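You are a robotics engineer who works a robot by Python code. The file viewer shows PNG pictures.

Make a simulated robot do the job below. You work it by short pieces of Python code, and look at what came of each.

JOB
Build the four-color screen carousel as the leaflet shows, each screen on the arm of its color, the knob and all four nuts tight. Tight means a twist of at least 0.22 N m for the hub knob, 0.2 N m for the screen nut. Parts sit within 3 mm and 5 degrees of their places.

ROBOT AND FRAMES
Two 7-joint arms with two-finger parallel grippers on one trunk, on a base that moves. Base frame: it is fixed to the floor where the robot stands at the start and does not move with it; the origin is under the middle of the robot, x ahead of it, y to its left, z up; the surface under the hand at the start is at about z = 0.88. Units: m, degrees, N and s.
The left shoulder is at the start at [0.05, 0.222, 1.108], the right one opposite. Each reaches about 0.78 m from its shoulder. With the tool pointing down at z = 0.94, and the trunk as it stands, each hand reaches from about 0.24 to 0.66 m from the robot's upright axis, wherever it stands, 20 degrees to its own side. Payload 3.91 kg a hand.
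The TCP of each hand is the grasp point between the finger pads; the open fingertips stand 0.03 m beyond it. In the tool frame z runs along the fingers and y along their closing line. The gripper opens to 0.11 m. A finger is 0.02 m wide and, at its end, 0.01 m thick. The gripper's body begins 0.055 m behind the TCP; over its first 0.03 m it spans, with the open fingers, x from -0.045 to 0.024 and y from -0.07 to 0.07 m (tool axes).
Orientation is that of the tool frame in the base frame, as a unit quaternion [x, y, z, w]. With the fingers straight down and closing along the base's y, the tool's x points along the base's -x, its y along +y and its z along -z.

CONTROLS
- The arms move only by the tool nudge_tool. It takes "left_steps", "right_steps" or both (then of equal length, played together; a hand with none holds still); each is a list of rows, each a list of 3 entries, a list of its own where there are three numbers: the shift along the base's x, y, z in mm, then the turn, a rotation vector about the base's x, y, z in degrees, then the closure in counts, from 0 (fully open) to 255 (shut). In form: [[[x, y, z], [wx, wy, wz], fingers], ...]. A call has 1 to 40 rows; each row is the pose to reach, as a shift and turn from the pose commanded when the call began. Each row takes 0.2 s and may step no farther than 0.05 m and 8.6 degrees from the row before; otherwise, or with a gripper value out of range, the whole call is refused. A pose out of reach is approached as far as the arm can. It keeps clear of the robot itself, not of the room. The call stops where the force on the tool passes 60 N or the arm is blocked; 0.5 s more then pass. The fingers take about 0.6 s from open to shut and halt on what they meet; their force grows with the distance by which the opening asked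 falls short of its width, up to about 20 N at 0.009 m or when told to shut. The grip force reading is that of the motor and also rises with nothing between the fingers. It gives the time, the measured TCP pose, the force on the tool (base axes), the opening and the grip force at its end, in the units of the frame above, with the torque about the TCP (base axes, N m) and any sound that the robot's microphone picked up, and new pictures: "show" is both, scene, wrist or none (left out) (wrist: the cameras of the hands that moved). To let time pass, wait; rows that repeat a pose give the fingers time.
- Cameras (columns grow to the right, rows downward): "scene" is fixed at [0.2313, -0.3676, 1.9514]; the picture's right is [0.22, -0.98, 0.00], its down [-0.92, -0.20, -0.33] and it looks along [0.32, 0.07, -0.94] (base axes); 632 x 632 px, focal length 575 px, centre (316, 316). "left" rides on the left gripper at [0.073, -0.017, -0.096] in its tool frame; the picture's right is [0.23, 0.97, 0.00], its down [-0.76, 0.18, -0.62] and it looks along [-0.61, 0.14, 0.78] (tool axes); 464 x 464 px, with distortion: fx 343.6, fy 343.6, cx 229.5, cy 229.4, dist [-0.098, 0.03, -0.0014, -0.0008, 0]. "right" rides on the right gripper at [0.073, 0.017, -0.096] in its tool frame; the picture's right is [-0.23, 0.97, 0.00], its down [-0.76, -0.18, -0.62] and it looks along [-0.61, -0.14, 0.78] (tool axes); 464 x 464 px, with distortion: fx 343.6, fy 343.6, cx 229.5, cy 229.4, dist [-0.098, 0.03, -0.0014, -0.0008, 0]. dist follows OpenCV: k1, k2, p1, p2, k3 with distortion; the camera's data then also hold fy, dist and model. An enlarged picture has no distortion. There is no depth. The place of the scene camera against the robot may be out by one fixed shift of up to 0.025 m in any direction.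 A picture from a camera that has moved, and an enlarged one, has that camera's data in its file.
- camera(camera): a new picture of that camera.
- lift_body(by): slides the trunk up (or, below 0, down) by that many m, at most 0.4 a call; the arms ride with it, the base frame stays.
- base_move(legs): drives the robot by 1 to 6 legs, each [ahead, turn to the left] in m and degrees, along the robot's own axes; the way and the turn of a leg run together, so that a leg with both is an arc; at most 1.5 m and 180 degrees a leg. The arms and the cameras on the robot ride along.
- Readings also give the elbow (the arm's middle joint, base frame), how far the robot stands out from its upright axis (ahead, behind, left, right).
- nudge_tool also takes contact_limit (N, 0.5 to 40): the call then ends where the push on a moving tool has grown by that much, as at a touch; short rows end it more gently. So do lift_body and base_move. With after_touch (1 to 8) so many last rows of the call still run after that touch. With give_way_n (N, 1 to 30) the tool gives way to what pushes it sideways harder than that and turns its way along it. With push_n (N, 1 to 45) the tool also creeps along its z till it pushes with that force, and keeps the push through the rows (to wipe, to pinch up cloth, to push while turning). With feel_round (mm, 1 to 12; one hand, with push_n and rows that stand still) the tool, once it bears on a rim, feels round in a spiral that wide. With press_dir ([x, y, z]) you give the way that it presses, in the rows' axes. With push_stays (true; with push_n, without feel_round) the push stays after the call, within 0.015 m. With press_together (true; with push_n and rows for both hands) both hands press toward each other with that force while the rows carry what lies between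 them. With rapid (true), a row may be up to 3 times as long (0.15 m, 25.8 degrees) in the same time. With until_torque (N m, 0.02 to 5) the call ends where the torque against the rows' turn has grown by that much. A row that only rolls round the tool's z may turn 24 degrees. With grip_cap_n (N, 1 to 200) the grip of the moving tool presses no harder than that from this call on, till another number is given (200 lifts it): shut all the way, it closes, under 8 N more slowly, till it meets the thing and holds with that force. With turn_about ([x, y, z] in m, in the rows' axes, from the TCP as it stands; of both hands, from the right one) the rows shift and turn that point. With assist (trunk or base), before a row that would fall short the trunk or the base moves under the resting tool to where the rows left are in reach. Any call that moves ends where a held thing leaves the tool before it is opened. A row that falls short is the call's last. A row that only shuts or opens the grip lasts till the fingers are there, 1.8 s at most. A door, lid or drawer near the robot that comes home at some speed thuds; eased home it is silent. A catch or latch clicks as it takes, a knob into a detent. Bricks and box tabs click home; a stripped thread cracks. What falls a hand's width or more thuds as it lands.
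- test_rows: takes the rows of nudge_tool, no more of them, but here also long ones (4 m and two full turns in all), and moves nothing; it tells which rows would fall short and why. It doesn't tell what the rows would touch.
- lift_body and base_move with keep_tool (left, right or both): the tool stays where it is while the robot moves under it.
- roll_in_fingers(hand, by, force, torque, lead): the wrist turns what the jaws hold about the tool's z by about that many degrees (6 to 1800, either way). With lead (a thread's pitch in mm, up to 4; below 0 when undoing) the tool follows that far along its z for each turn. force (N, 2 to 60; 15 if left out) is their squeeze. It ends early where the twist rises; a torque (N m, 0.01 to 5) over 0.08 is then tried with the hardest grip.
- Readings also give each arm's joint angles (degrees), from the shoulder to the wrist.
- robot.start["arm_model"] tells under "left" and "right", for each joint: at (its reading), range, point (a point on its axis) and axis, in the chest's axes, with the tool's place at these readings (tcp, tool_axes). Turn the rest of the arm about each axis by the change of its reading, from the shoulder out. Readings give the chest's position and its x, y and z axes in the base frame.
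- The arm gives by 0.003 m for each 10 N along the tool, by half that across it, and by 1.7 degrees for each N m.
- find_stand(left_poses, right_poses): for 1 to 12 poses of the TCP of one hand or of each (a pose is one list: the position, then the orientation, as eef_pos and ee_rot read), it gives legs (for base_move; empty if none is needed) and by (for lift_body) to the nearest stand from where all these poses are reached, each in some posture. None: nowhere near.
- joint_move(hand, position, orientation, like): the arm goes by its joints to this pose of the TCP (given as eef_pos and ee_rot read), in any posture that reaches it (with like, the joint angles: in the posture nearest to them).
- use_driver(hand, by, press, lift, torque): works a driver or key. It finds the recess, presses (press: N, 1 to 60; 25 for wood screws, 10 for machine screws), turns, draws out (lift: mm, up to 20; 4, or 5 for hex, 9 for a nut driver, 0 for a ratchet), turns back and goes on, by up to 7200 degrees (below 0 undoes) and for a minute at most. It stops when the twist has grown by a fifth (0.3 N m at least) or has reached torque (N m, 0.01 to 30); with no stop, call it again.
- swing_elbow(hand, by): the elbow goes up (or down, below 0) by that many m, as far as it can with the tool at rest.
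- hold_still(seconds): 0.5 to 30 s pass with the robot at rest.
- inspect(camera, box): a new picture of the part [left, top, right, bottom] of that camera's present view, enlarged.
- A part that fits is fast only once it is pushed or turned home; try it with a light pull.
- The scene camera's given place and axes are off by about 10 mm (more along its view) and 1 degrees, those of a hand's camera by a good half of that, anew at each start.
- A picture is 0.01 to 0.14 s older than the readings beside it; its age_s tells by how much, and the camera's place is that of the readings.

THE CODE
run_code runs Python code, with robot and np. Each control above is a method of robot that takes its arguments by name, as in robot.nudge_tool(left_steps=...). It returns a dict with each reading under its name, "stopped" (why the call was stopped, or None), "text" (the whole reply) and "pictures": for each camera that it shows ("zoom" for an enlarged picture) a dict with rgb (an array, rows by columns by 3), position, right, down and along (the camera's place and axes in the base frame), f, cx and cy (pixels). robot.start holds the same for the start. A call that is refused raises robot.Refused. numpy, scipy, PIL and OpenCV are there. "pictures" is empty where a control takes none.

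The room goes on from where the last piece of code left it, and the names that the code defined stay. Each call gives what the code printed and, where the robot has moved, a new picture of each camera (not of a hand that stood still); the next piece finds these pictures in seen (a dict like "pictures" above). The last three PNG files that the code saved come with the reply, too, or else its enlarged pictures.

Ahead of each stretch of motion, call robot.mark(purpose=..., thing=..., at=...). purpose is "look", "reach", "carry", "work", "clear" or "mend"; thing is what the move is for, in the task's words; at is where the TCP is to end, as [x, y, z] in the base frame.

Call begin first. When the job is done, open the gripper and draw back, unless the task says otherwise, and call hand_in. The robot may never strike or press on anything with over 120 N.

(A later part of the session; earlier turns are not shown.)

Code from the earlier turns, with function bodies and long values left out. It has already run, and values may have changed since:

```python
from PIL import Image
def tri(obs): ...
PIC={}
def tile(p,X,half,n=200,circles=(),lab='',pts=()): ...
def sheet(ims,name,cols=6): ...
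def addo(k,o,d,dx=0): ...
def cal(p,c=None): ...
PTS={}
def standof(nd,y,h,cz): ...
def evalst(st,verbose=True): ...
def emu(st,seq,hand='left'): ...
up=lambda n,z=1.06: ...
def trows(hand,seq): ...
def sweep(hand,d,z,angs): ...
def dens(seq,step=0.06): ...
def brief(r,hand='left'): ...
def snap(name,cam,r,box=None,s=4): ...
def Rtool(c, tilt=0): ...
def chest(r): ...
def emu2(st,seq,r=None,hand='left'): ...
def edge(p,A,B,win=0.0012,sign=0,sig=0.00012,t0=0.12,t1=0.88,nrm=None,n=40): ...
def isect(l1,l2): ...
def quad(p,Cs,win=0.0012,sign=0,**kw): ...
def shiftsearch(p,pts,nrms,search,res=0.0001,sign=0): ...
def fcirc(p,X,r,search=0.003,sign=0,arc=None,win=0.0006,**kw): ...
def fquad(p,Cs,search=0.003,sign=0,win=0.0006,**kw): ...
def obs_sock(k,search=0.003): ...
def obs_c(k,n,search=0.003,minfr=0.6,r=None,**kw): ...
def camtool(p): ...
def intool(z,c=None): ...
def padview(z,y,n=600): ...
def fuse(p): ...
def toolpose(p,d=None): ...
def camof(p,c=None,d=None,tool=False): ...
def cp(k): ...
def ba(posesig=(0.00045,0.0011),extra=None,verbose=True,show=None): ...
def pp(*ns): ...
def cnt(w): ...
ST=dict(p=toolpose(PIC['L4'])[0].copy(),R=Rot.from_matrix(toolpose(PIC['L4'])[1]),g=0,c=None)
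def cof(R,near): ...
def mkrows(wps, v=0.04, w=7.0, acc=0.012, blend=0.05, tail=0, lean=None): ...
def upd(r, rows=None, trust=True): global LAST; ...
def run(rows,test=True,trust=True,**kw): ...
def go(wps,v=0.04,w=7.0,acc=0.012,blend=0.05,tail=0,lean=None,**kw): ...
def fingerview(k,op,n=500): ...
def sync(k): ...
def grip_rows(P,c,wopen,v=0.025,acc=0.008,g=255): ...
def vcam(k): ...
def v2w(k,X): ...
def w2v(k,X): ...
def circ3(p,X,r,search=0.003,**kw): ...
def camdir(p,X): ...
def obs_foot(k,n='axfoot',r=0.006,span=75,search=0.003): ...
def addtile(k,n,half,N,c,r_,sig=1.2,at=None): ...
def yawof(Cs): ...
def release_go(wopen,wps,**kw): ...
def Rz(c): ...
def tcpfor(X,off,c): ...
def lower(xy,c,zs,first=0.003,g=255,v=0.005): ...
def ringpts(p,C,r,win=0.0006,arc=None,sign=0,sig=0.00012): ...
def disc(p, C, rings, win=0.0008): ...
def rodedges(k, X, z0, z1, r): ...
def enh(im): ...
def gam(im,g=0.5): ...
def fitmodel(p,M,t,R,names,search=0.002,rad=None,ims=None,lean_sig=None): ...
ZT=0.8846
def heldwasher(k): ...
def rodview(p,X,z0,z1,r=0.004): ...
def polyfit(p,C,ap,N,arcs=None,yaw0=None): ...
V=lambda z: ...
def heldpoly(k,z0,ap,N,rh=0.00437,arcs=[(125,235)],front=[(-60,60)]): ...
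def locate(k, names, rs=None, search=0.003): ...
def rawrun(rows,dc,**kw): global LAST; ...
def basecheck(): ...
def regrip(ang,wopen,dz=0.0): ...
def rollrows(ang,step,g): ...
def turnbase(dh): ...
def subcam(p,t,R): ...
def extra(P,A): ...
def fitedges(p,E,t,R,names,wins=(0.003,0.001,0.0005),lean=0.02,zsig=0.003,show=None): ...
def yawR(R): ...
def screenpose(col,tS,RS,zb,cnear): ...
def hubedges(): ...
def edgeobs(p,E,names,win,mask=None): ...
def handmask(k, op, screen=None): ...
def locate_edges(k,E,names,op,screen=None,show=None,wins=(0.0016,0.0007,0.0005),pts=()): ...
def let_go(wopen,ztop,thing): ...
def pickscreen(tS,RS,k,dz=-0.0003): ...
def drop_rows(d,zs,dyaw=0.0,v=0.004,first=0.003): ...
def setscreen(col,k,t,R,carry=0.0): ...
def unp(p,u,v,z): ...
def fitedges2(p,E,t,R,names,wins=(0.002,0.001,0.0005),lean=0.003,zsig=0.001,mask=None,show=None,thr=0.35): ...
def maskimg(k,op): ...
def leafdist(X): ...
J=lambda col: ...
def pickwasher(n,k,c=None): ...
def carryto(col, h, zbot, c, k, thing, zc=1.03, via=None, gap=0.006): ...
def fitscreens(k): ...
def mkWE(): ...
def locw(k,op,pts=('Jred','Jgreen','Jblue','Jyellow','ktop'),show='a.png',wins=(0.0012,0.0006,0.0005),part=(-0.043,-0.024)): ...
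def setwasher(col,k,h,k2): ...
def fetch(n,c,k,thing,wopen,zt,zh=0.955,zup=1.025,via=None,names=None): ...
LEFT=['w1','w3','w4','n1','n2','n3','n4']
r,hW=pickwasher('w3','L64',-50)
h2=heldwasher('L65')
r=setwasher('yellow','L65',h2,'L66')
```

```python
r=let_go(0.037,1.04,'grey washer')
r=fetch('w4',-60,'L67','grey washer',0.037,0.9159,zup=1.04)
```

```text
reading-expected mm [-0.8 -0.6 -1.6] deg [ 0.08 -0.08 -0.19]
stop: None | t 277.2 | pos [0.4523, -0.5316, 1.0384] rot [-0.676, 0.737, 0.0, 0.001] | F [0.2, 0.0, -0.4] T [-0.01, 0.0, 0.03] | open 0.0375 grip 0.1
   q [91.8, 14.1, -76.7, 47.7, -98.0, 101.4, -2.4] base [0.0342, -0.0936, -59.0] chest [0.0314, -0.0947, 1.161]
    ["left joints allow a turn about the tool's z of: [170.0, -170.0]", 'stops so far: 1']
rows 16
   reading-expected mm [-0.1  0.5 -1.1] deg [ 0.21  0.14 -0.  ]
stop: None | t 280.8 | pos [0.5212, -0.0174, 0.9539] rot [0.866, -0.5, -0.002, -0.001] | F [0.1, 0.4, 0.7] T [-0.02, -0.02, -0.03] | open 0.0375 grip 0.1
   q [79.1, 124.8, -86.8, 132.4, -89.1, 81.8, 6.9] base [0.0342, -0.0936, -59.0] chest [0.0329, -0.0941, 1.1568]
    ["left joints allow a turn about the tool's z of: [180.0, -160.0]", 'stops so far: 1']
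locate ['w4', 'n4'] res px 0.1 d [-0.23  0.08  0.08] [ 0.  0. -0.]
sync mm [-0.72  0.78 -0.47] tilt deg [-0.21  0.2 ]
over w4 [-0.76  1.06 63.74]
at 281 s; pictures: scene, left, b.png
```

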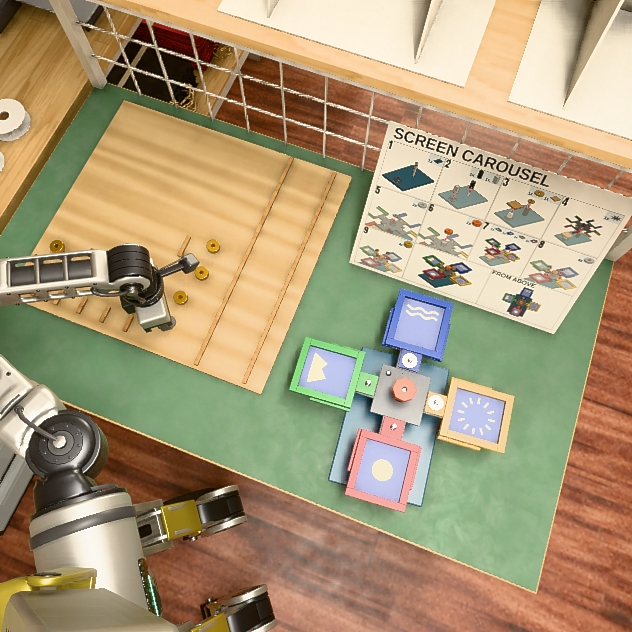

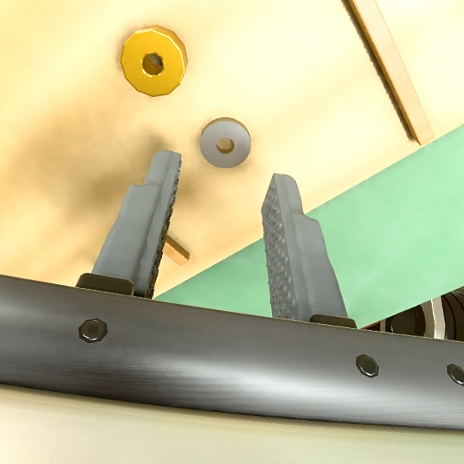

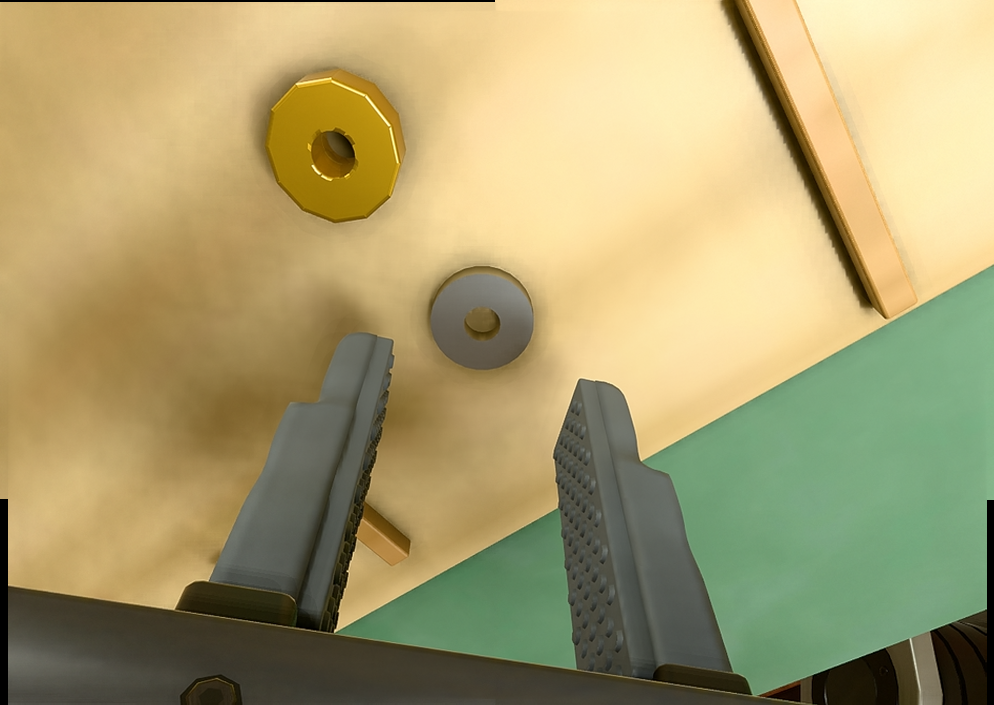

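```python
def pickwasher(n,k,c=None):
    T=PTS[n]+0.5*(ST['p']-PTS[n]);c=ST['c'] if c is None else c
    r=run(grip_rows([T[0],T[1],ZT+0.0305+0.0008],c,0.037,v=0.018,acc=0.006))
    snap(k,'left',r,[0,60,464,330],s=3);fuse(PIC[k]);Image.fromarray(PIC[k]['rgb']).save('b.png')
    h=heldwasher(k);sync(k);return r,h
r,hW=pickwasher('w4','L68',-60);LEFT.remove('w4')
assert 0.023<r['left_opening']<0.0265 and np.hypot(*hW[:2])<0.002
r=carryto('green',hW,hW[2]-0.0052,-95,'L69','grey washer for the green screen',zc=1.035)
locw('L69',r['left_opening']);sync('L69')
h2=heldwasher('L69')
print('washer over stud',(v2w('L69',h2-[0,0,0.0052])-J('green'))*1000)
```

```text
reading-expected mm [ 0.8 -0.6  1.8] deg [-0.23 -0.4   0.1 ]
stop: None | t 282.6 | pos [0.5217, -0.0179, 0.9177] rot [0.866, -0.499, 0.004, 0.0] | F [0.3, 0.3, -0.5] T [-0.02, 0.02, -0.01] | open 0.0245 grip 19.9
   q [80.0, 123.1, -96.7, 131.7, -96.3, 74.8, 8.4] base [0.0342, -0.0936, -59.0] chest [0.0321, -0.0944, 1.1604]
    ["left joints allow a turn about the tool's z of: [180.0, -160.0]", 'stops so far: 1']
washer in hand [  0.11  -0.02 -27.44] [-0.14  0.35] 0.96
sync mm [-0.27 -0.01  1.35] tilt deg [ 0.4  -0.26]
rows 15
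   reading-expected mm [ 0.4 -0.2 -1.7] deg [ 0.41  0.06 -0.27]
stop: None | t 286.0 | pos [0.4635, -0.4106, 1.013] rot [-0.674, 0.739, 0.003, 0.002] | F [-0.8, 0.0, 0.4] T [0.0, -0.03, -0.03] | open 0.0245 grip 20.1
   q [86.6, 41.0, -76.7, 88.9, -92.7, 101.4, 11.6] base [0.0342, -0.0936, -59.0] chest [0.0315, -0.0936, 1.1596]
    ["left joints allow a turn about the tool's z of: [180.0, -160.0]", 'stops so far: 1']
locw [('Jred', [0.9, -1.5]), ('ktop', [-0.2, 0.8])] 18 edges, median |e| 0.12 d [-0.7  -1.11  0.76] [-0.02 -0.    0.07]
sync mm [-0.34 -0.29  0.08] tilt deg [-0.08  0.37]
washer in hand [  0.26   0.01 -27.24] [-0.25  0.25] 0.98
washer over stud [-0.1068 -0.3649  5.2303]
at 286 s; pictures: scene, left, b.png, a.png
```

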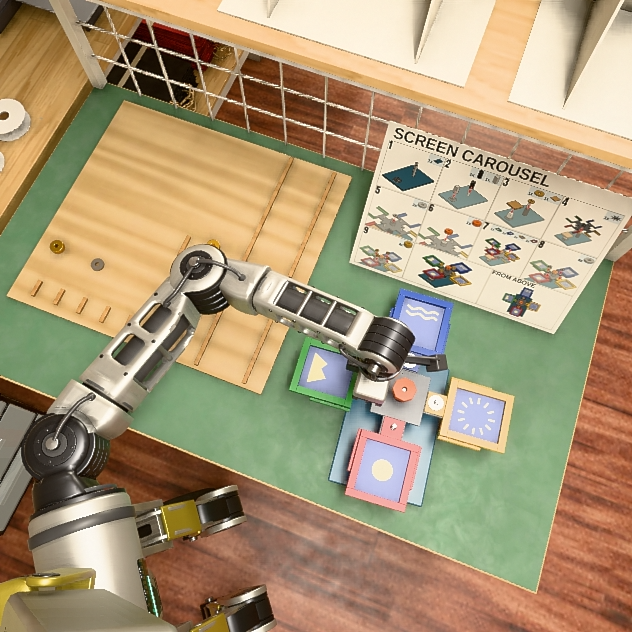

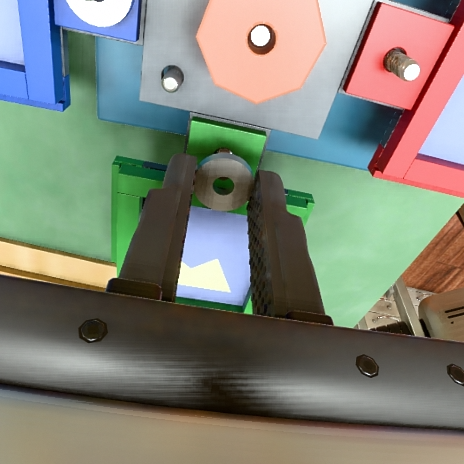

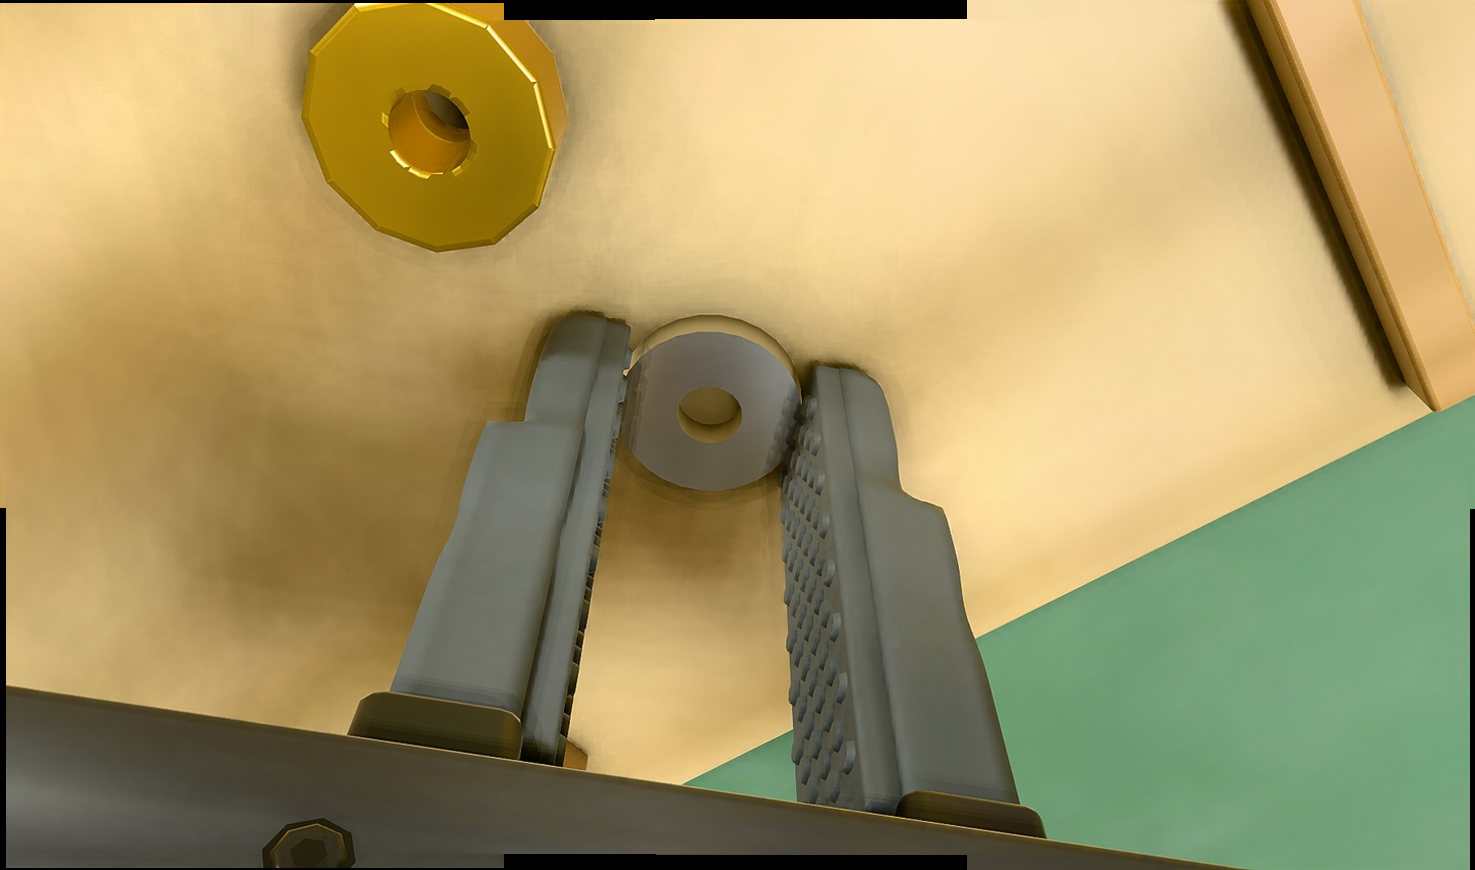

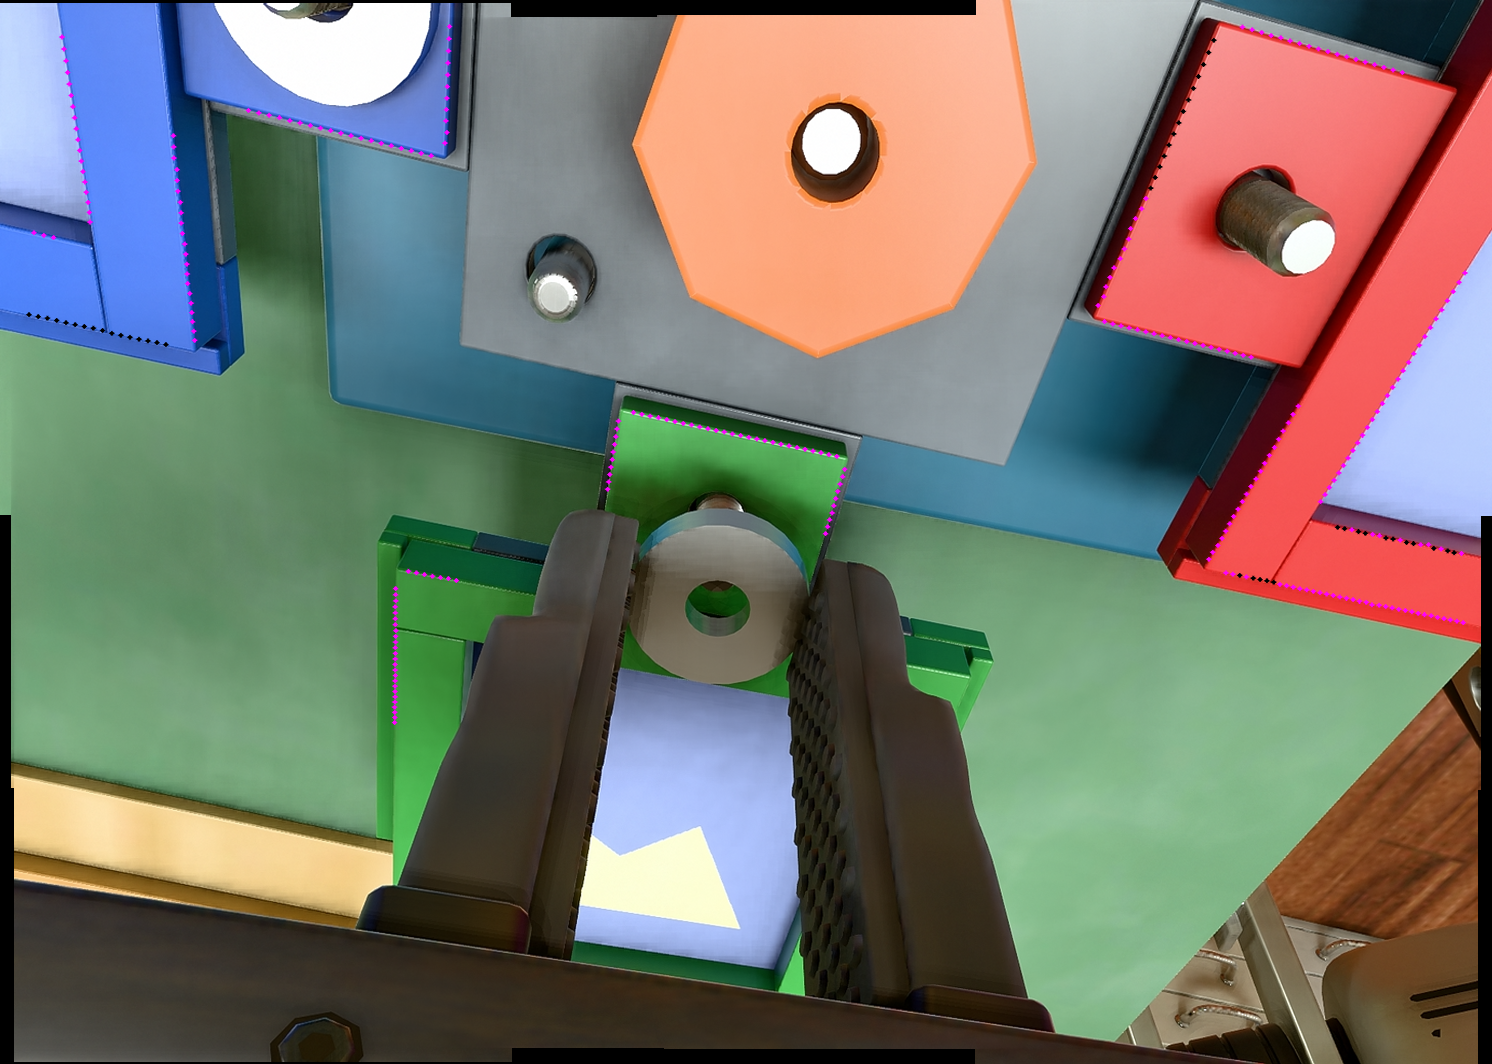

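```python
r=setwasher('green','L69',h2,'L70')
```

```text
shift [0.11 0.36] to z 0.9906
   reading-expected mm [ 1.5 -0.1  1.5] deg [-0.04  0.07  0.09]
stop: None | t 287.8 | pos [0.4646, -0.4105, 0.9918] rot [-0.675, 0.737, 0.003, 0.001] | F [0.1, 0.5, -0.9] T [0.0, 0.03, 0.03] | open 0.0245 grip 19.7
   q [84.3, 41.5, -77.5, 89.4, -94.2, 98.9, 11.4] base [0.0342, -0.0936, -59.0] chest [0.0315, -0.0936, 1.1596]
    ["left joints allow a turn about the tool's z of: [180.0, -160.0]", 'stops so far: 1']
locw [('Jred', [0.2, -0.8]), ('ktop', [0.0, 0.2])] 17 edges, median |e| 0.12 d [ 0.06 -0.44 -0.24] [ 0.02 -0.03  0.06]
sync mm [0.36 0.35 1.03] tilt deg [-0.16  0.35]
washer underside over tab mm [0.69 0.33 1.1 ]
at 288 s; pictures: scene, left, a.png
```

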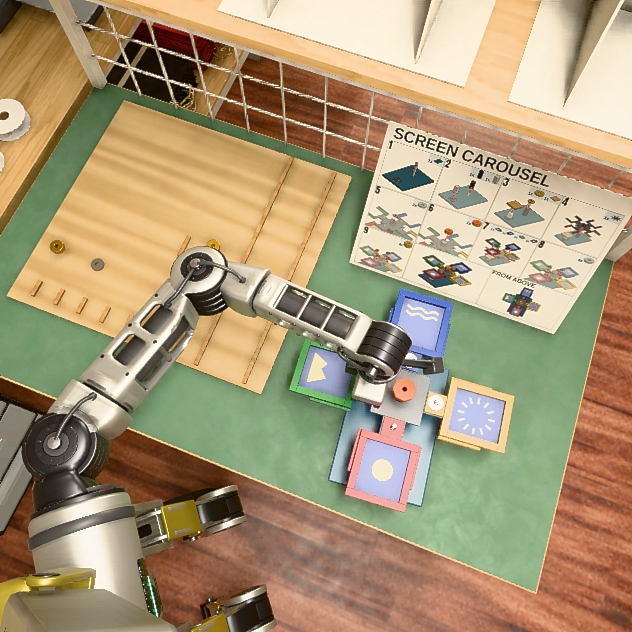

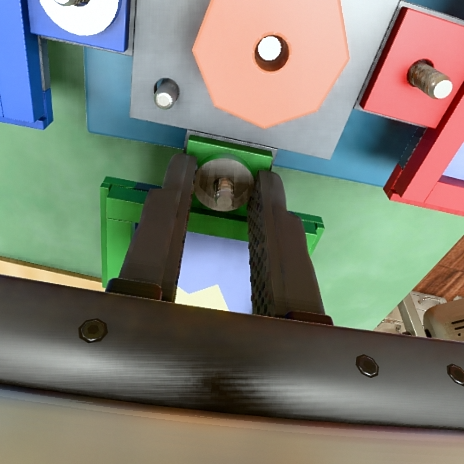

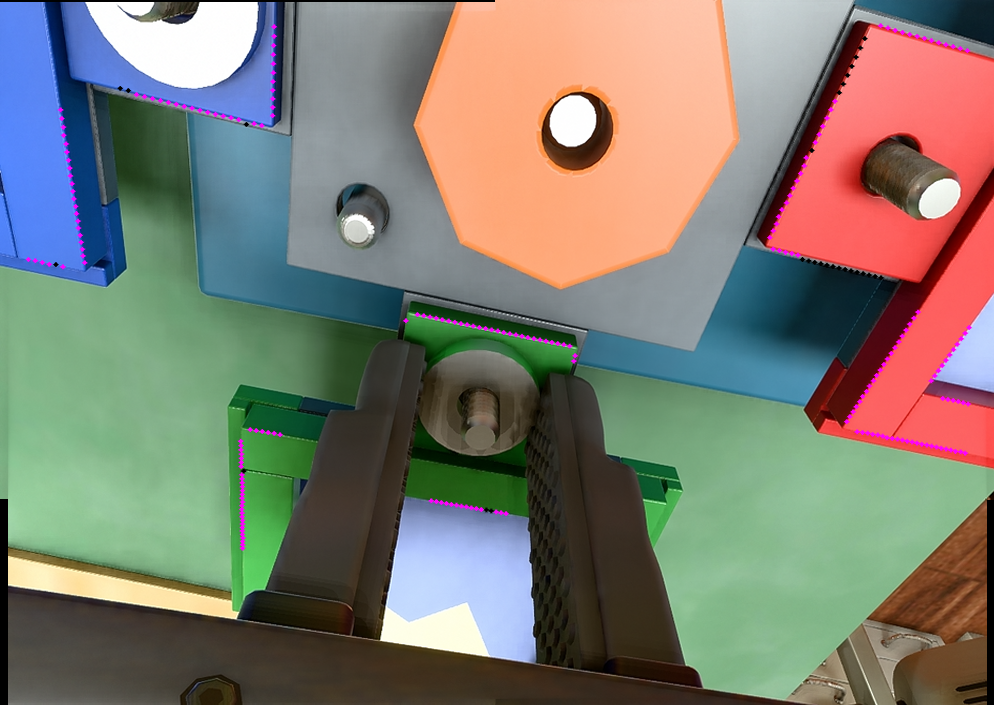

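```python
r=let_go(0.037,1.022,'grey washer')
r=fetch('w1',-10,'L71','grey washer',0.037,0.9159)
```

```text
reading-expected mm [-0.4 -1.6 -1.5] deg [-0.16  0.01 -0.1 ]
stop: None | t 289.1 | pos [0.4634, -0.4117, 1.0205] rot [-0.675, 0.738, -0.001, -0.001] | F [0.1, 0.5, -0.6] T [0.01, 0.01, -0.02] | open 0.0371 grip 0.0
   q [87.1, 41.1, -76.0, 89.1, -92.5, 101.9, 11.7] base [0.0342, -0.0936, -59.0] chest [0.0314, -0.0937, 1.1596]
    ["left joints allow a turn about the tool's z of: [180.0, -160.0]", 'stops so far: 1']
rows 18
   reading-expected mm [ 2.1  0.5 -1.2] deg [-0.01 -0.11 -0.1 ]
stop: None | t 293.1 | pos [0.6105, 0.1563, 0.9538] rot [0.996, -0.088, 0.001, 0.0] | F [-0.4, -0.4, 0.6] T [0.0, 0.02, 0.03] | open 0.0371 grip 0.1
   q [87.6, 135.3, -92.4, 101.0, -89.1, 85.7, 15.0] base [0.0342, -0.0936, -59.0] chest [0.0314, -0.0936, 1.1595]
    ["left joints allow a turn about the tool's z of: [180.0, -150.0]", 'stops so far: 1']
locate ['w1', 'n1'] res px 0.2 d [-0.57  0.19  0.32] [0.01 0.01 0.01]
sync mm [-1.    1.28  0.38] tilt deg [ 0.1  -0.06]
over w1 [ 0.28  1.61 64.53]
at 293 s; pictures: scene, left, b.png
```

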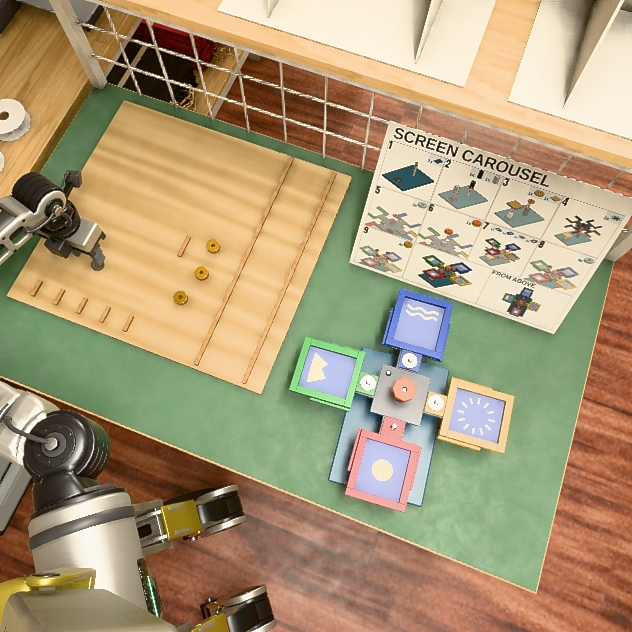

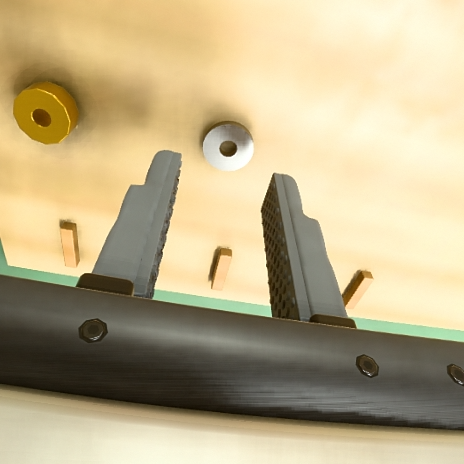

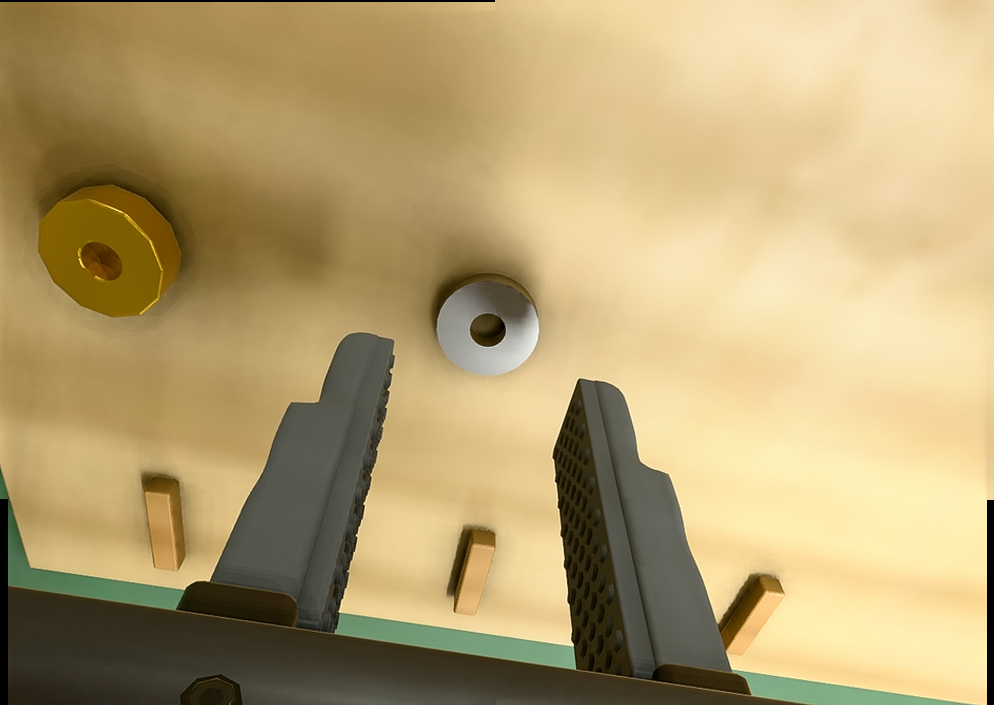

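```python
r,hW=pickwasher('w1','L72',-10);LEFT.remove('w1')
assert 0.023<r['left_opening']<0.0265 and np.hypot(*hW[:2])<0.002
r=carryto('red',hW,hW[2]-0.0052,-5,'L73','grey washer for the red screen',zc=1.035)
locw('L73',r['left_opening']);sync('L73')
h2=heldwasher('L73')
print('washer over stud',(v2w('L73',h2-[0,0,0.0052])-J('red'))*1000)
```

```text
reading-expected mm [ 0.1 -1.6 -0.1] deg [-0.01 -0.11 -0.1 ]
stop: None | t 294.9 | pos [0.6086, 0.155, 0.9158] rot [0.996, -0.088, 0.001, 0.0] | F [0.1, -0.6, 0.6] T [0.0, -0.02, -0.02] | open 0.0241 grip 20.1
   q [89.4, 134.7, -99.6, 100.9, -91.5, 80.2, 15.5] base [0.0342, -0.0936, -59.0] chest [0.032, -0.0938, 1.1579]
    ["left joints allow a turn about the tool's z of: [180.0, -150.0]", 'stops so far: 1']
washer in hand [  0.68   0.06 -25.9 ] [-0.13 -0.21] 1.0
sync mm [-1.03 -0.37  0.27] tilt deg [ 0.09 -0.02]
rows 21
   reading-expected mm [-0.7 -3.2 -0.2] deg [0.12 0.22 0.3 ]
stop: None | t 299.5 | pos [0.3966, -0.4682, 1.013] rot [0.999, -0.041, -0.002, -0.001] | F [0.2, 0.3, 0.5] T [0.03, 0.04, -0.01] | open 0.0241 grip 19.6
   q [91.0, 27.4, -82.8, 81.1, -90.1, 97.9, 108.4] base [0.0342, -0.0936, -59.0] chest [0.0335, -0.0938, 1.156]
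    ["left joints allow a turn about the tool's z of: [280.0, -60.0]", 'stops so far: 1']
locw [('Jyellow', [0.2, -0.6]), ('ktop', [-0.4, -0.2])] 18 edges, median |e| 0.08 d [ 0.04 -0.01  0.16] [-0.   -0.   -0.01]
sync mm [ 0.15  1.1  -0.17] tilt deg [-0.13  0.14]
washer in hand [  0.72   0.07 -25.83] [-0.14 -0.24] 0.95
washer over stud [-0.6187 -1.994   5.6548]
at 300 s; pictures: scene, left, b.png, a.png
```

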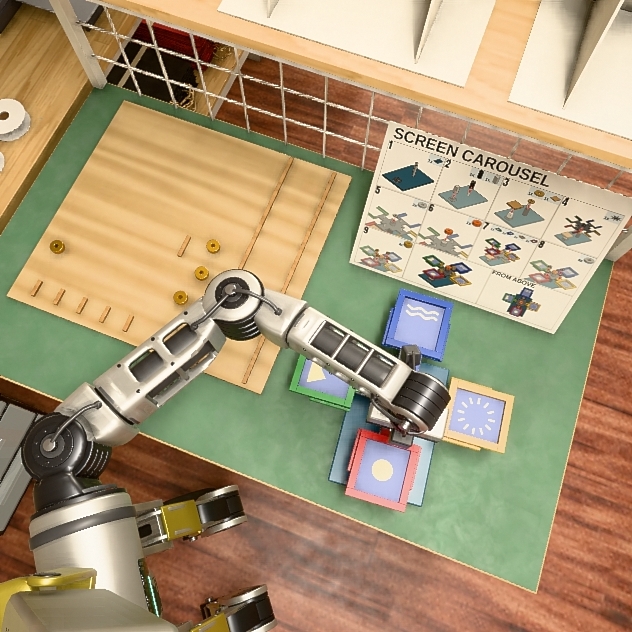

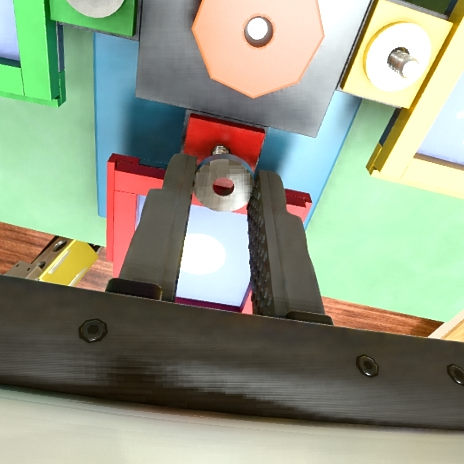

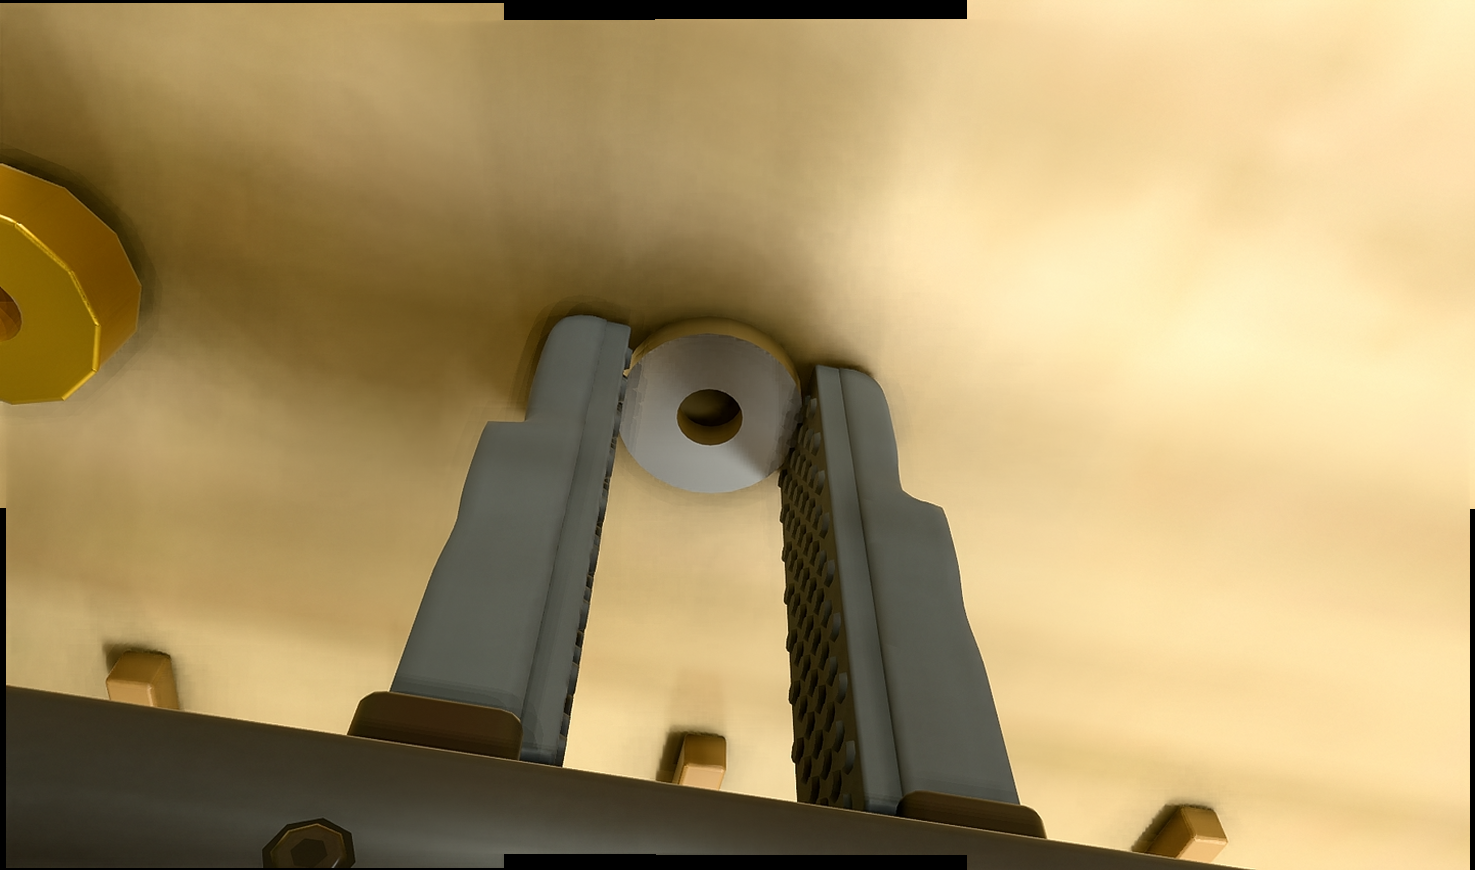

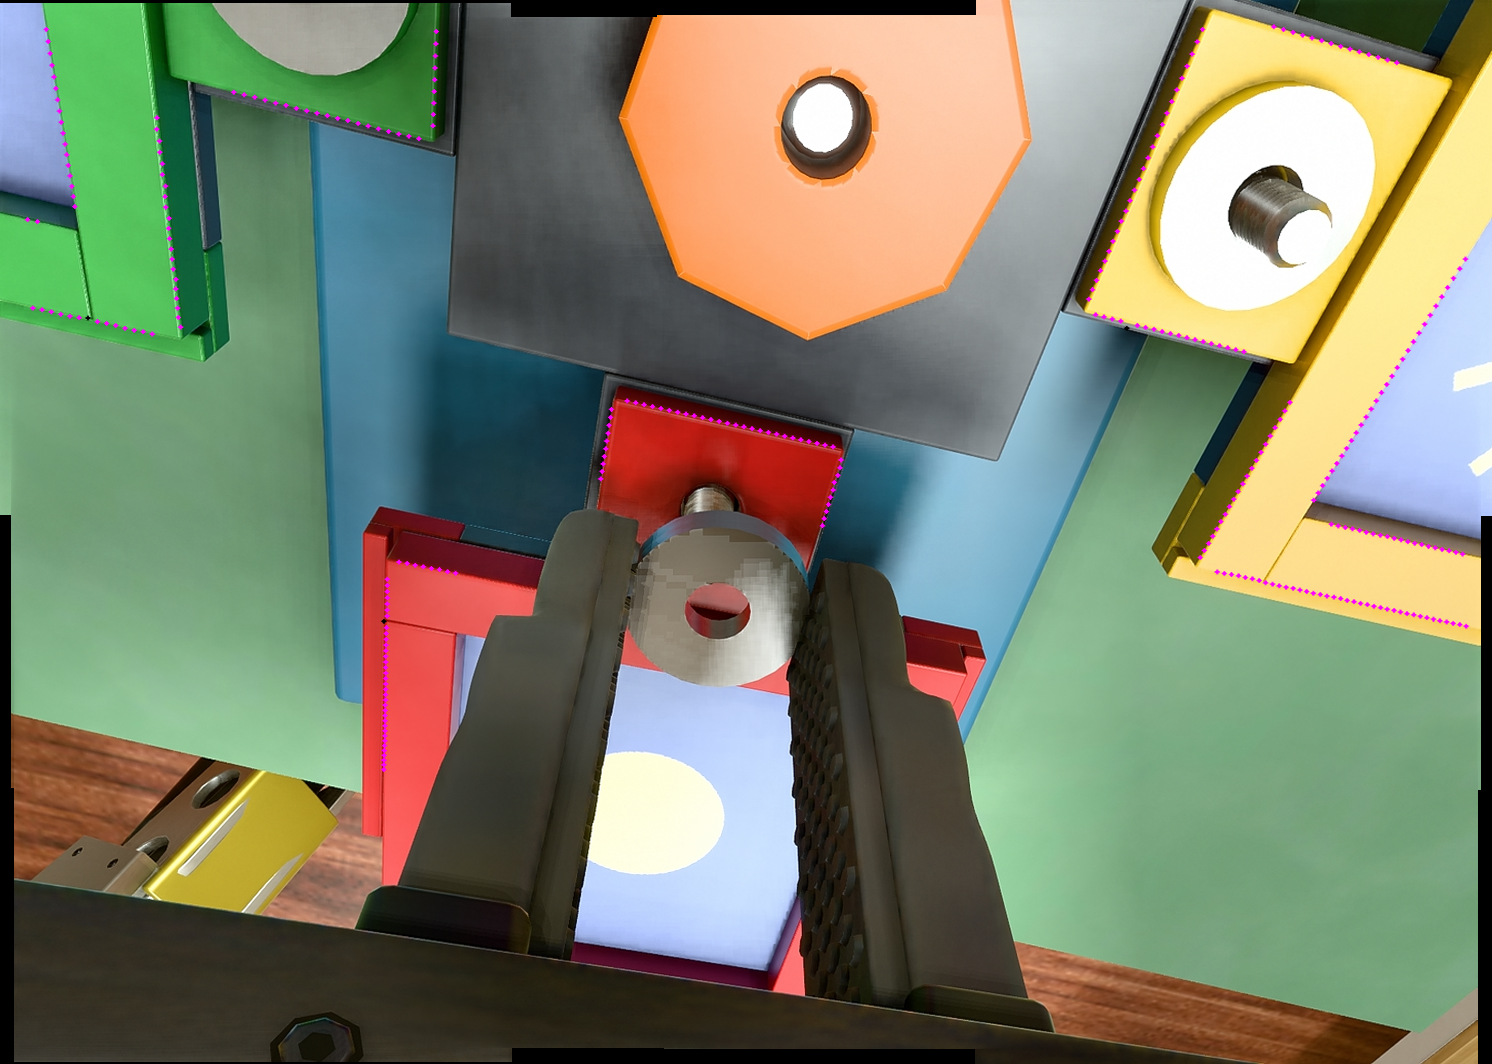

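```python
r=setwasher('red','L73',h2,'L74')
```

```text
shift [0.62 1.99] to z 0.9892
   reading-expected mm [1.4 0.5 0.4] deg [-0.01  0.21  0.03]
stop: None | t 301.2 | pos [0.3988, -0.4646, 0.9893] rot [0.999, -0.041, -0.003, -0.001] | F [0.1, 0.2, 0.3] T [-0.03, -0.01, 0.0] | open 0.0241 grip 20.2
   q [88.7, 28.3, -83.7, 82.4, -91.7, 95.5, 108.6] base [0.0342, -0.0936, -59.0] chest [0.0336, -0.0938, 1.156]
    ["left joints allow a turn about the tool's z of: [280.0, -60.0]", 'stops so far: 1']
locw [('Jyellow', [0.2, -0.5]), ('ktop', [-0.5, -0.6])] 17 edges, median |e| 0.12 d [0.46 0.3  0.49] [-0.02 -0.01 -0.03]
sync mm [0.22 0.51 0.59] tilt deg [-0.22  0.12]
washer underside over tab mm [0.53 0.63 0.4 ]
at 301 s; pictures: scene, left, a.png
```

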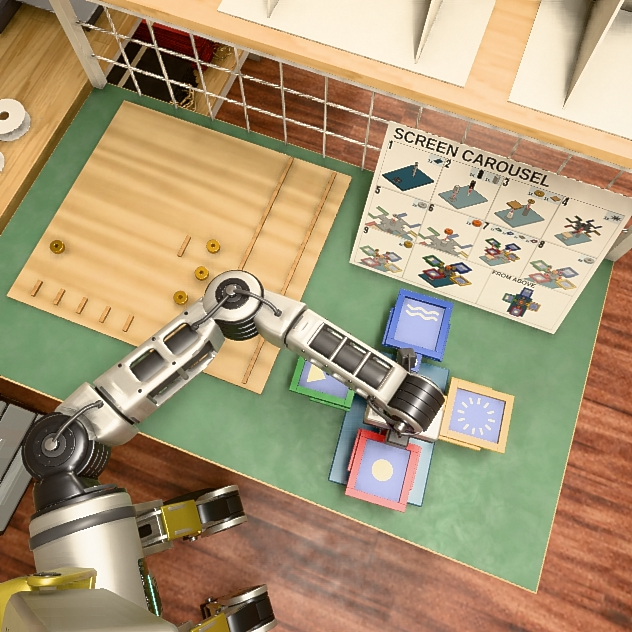

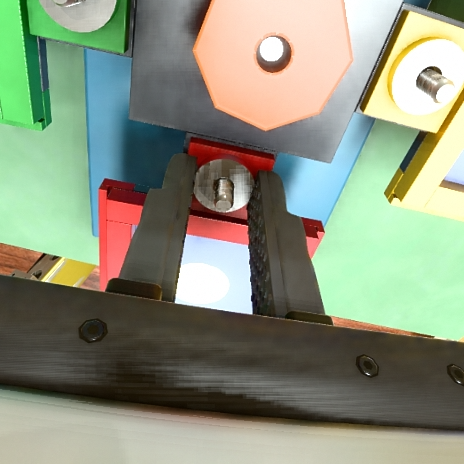

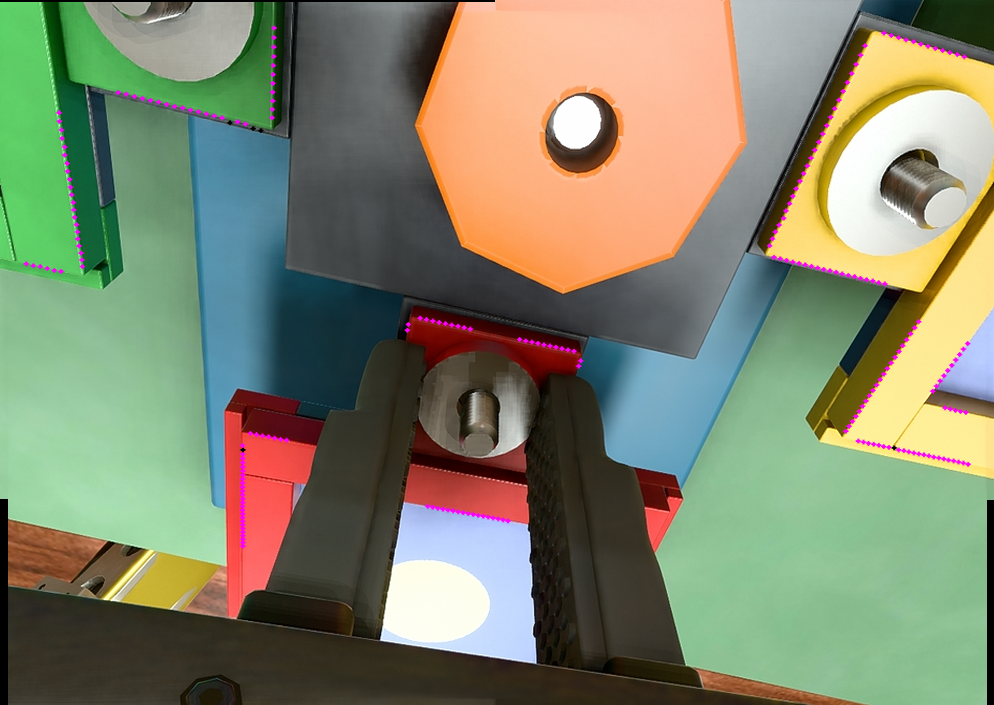

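```python
q=vcam('L71');im=PIC['L71']['rgb']
def onx(u,v,x):
    d=((u-q['cx'])*q['right']+(v-q['cy'])*q['down'])/q['f']+q['along'];return np.round((q['position']+d*(x-q['position'][0])/d[0])*1000,1)
print('opening .0371; left finger outline')
for u,v in [(393,340),(350,334),(333,350),(320,402),(289,404),(262,468),(212,582),(178,608),(298,600)]: print((u,v),onx(u,v,0.010))
print('right')
for u,v in [(582,380),(610,382),(627,398),(638,460),(669,474),(686,540),(730,670),(750,690)]: print((u,v),onx(u,v,0.010))
ims=[];NY={}
for k,n in [('L67','n4'),('L68','n4'),('L71','n1'),('L49','n2'),('L49','n3'),('L59','n4')]:
    p=cp(k);C=fcirc(p,PTS[n],0.00437,0.002)[0];y,a,fr=polyfit(p,C,0.0125,12);print(k,n,np.round((C-PTS[n])*1000,2),'yaw %.1f ap %.2f %.2f'%(y,a*1000,fr));NY.setdefault(n,y)
    V=[C+Rz(y+15+30*i)@[a/np.cos(np.pi/12),0,0]+[0,0,dz] for i in range(12) for dz in (0,-0.011,-0.016)]
    ims.append(tile(p,C,0.03,450,[],k+n,pts=[p['position']+(v-p['position'])*(C[2]-p['position'][2])/(v[2]-p['position'][2]) for v in V]))
Image.fromarray(np.vstack([np.hstack(ims[:3]),np.hstack(ims[3:])])).save('a.png')
```

```text
opening .0371; left finger outline
(393, 340) [ 10.   19.7 -29.7]
(350, 334) [ 10.   28.1 -28.5]
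(333, 350) [ 10.   30.1 -20.9]
(320, 402) [10.  28.8 -2.6]
(289, 404) [10.  33.5 -0.3]
(262, 468) [10.  33.3 17.2]
(212, 582) [10.  33.2 40. ]
(178, 608) [10.  35.5 44.6]
(298, 600) [10.  22.8 40.7]
right
(582, 380) [ 10.  -20.  -29.2]
(610, 382) [ 10.  -26.4 -30.9]
(627, 398) [ 10.  -29.3 -25.5]
(638, 460) [ 10.  -28.1  -3.6]
(669, 474) [ 10.  -33.5  -1. ]
(686, 540) [ 10.  -32.8  16.5]
(730, 670) [ 10.  -33.4  41.3]
(750, 690) [ 10.  -35.4  44.1]
L67 n4 [ 0. -0.  0.] yaw 20.9 ap 13.03 0.62
L68 n4 [-0.06  0.26  0.  ] yaw 20.8 ap 13.06 0.70
L71 n1 [ 0.04 -0.03  0.  ] yaw 7.9 ap 13.04 0.59
L49 n2 [-0.05  0.02  0.  ] yaw 2.5 ap 13.00 0.65
L49 n3 [ 0.08 -0.05  0.  ] yaw 25.1 ap 13.06 0.64
L59 n4 [-0.01 -0.02  0.  ] yaw 20.9 ap 12.96 0.57
at 301 s; pictures: a.png
```

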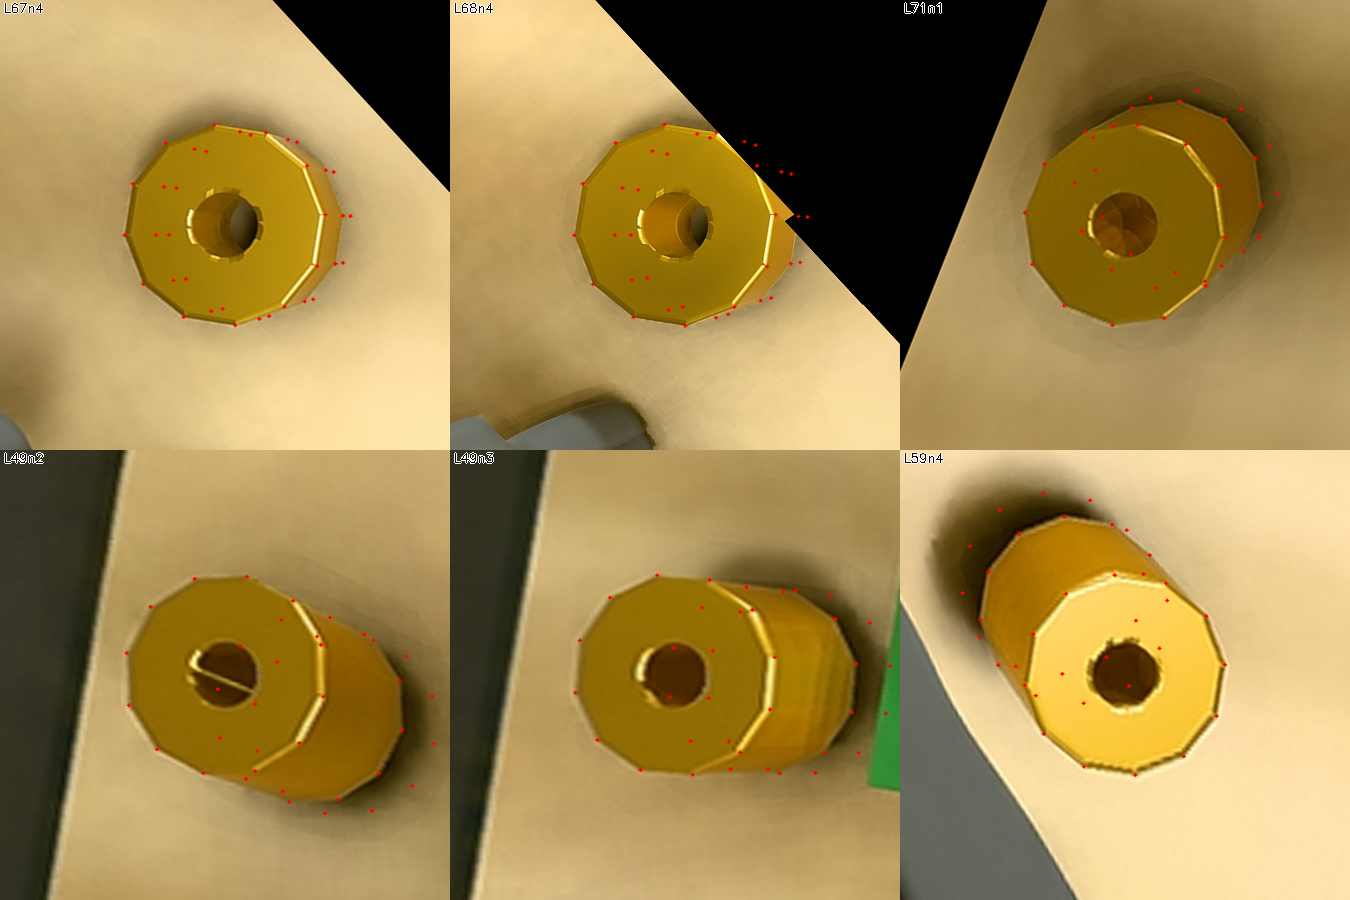

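```python
r=let_go(0.037,1.022,'grey washer')
p=ST['p'];g=cnt(0.038)
r=fetch('n4',20.9,'L75','brass nut',0.038,0.9202,zh=0.958,via=[((p[0]+0.002,p[1]+0.05,1.045),-3,g)])
```

```text
reading-expected mm [ 3.3  0.7 -1.5] deg [0.13 0.34 0.  ]
stop: None | t 302.8 | pos [0.4012, -0.4638, 1.0205] rot [0.999, -0.041, -0.003, -0.001] | F [-0.2, 0.3, 0.4] T [0.0, 0.0, 0.01] | open 0.0373 grip 0.0
   q [91.7, 28.1, -82.2, 81.8, -89.6, 98.8, 108.4] base [0.0342, -0.0936, -59.0] chest [0.0336, -0.0939, 1.1559]
    ["left joints allow a turn about the tool's z of: [280.0, -60.0]", 'stops so far: 1']
rows 15
   reading-expected mm [-1.7  0.2 -0.6] deg [ 0.29 -0.3  -0.03]
stop: None | t 306.2 | pos [0.5694, -0.0284, 0.9574] rot [0.983, 0.181, 0.003, -0.002] | F [0.5, -0.5, -0.2] T [0.0, 0.04, -0.04] | open 0.0373 grip 0.1
   q [84.3, 117.8, -88.8, 122.1, -90.2, 85.3, 84.5] base [0.0342, -0.0936, -59.0] chest [0.0329, -0.0929, 1.1582]
    ["left joints allow a turn about the tool's z of: [250.0, -80.0]", 'stops so far: 1']
no points
sync mm [-1.99  0.37  0.21] tilt deg [0.31 0.24]
over n4 [-3.03  0.52 56.64]
at 306 s; pictures: scene, left, b.png
```

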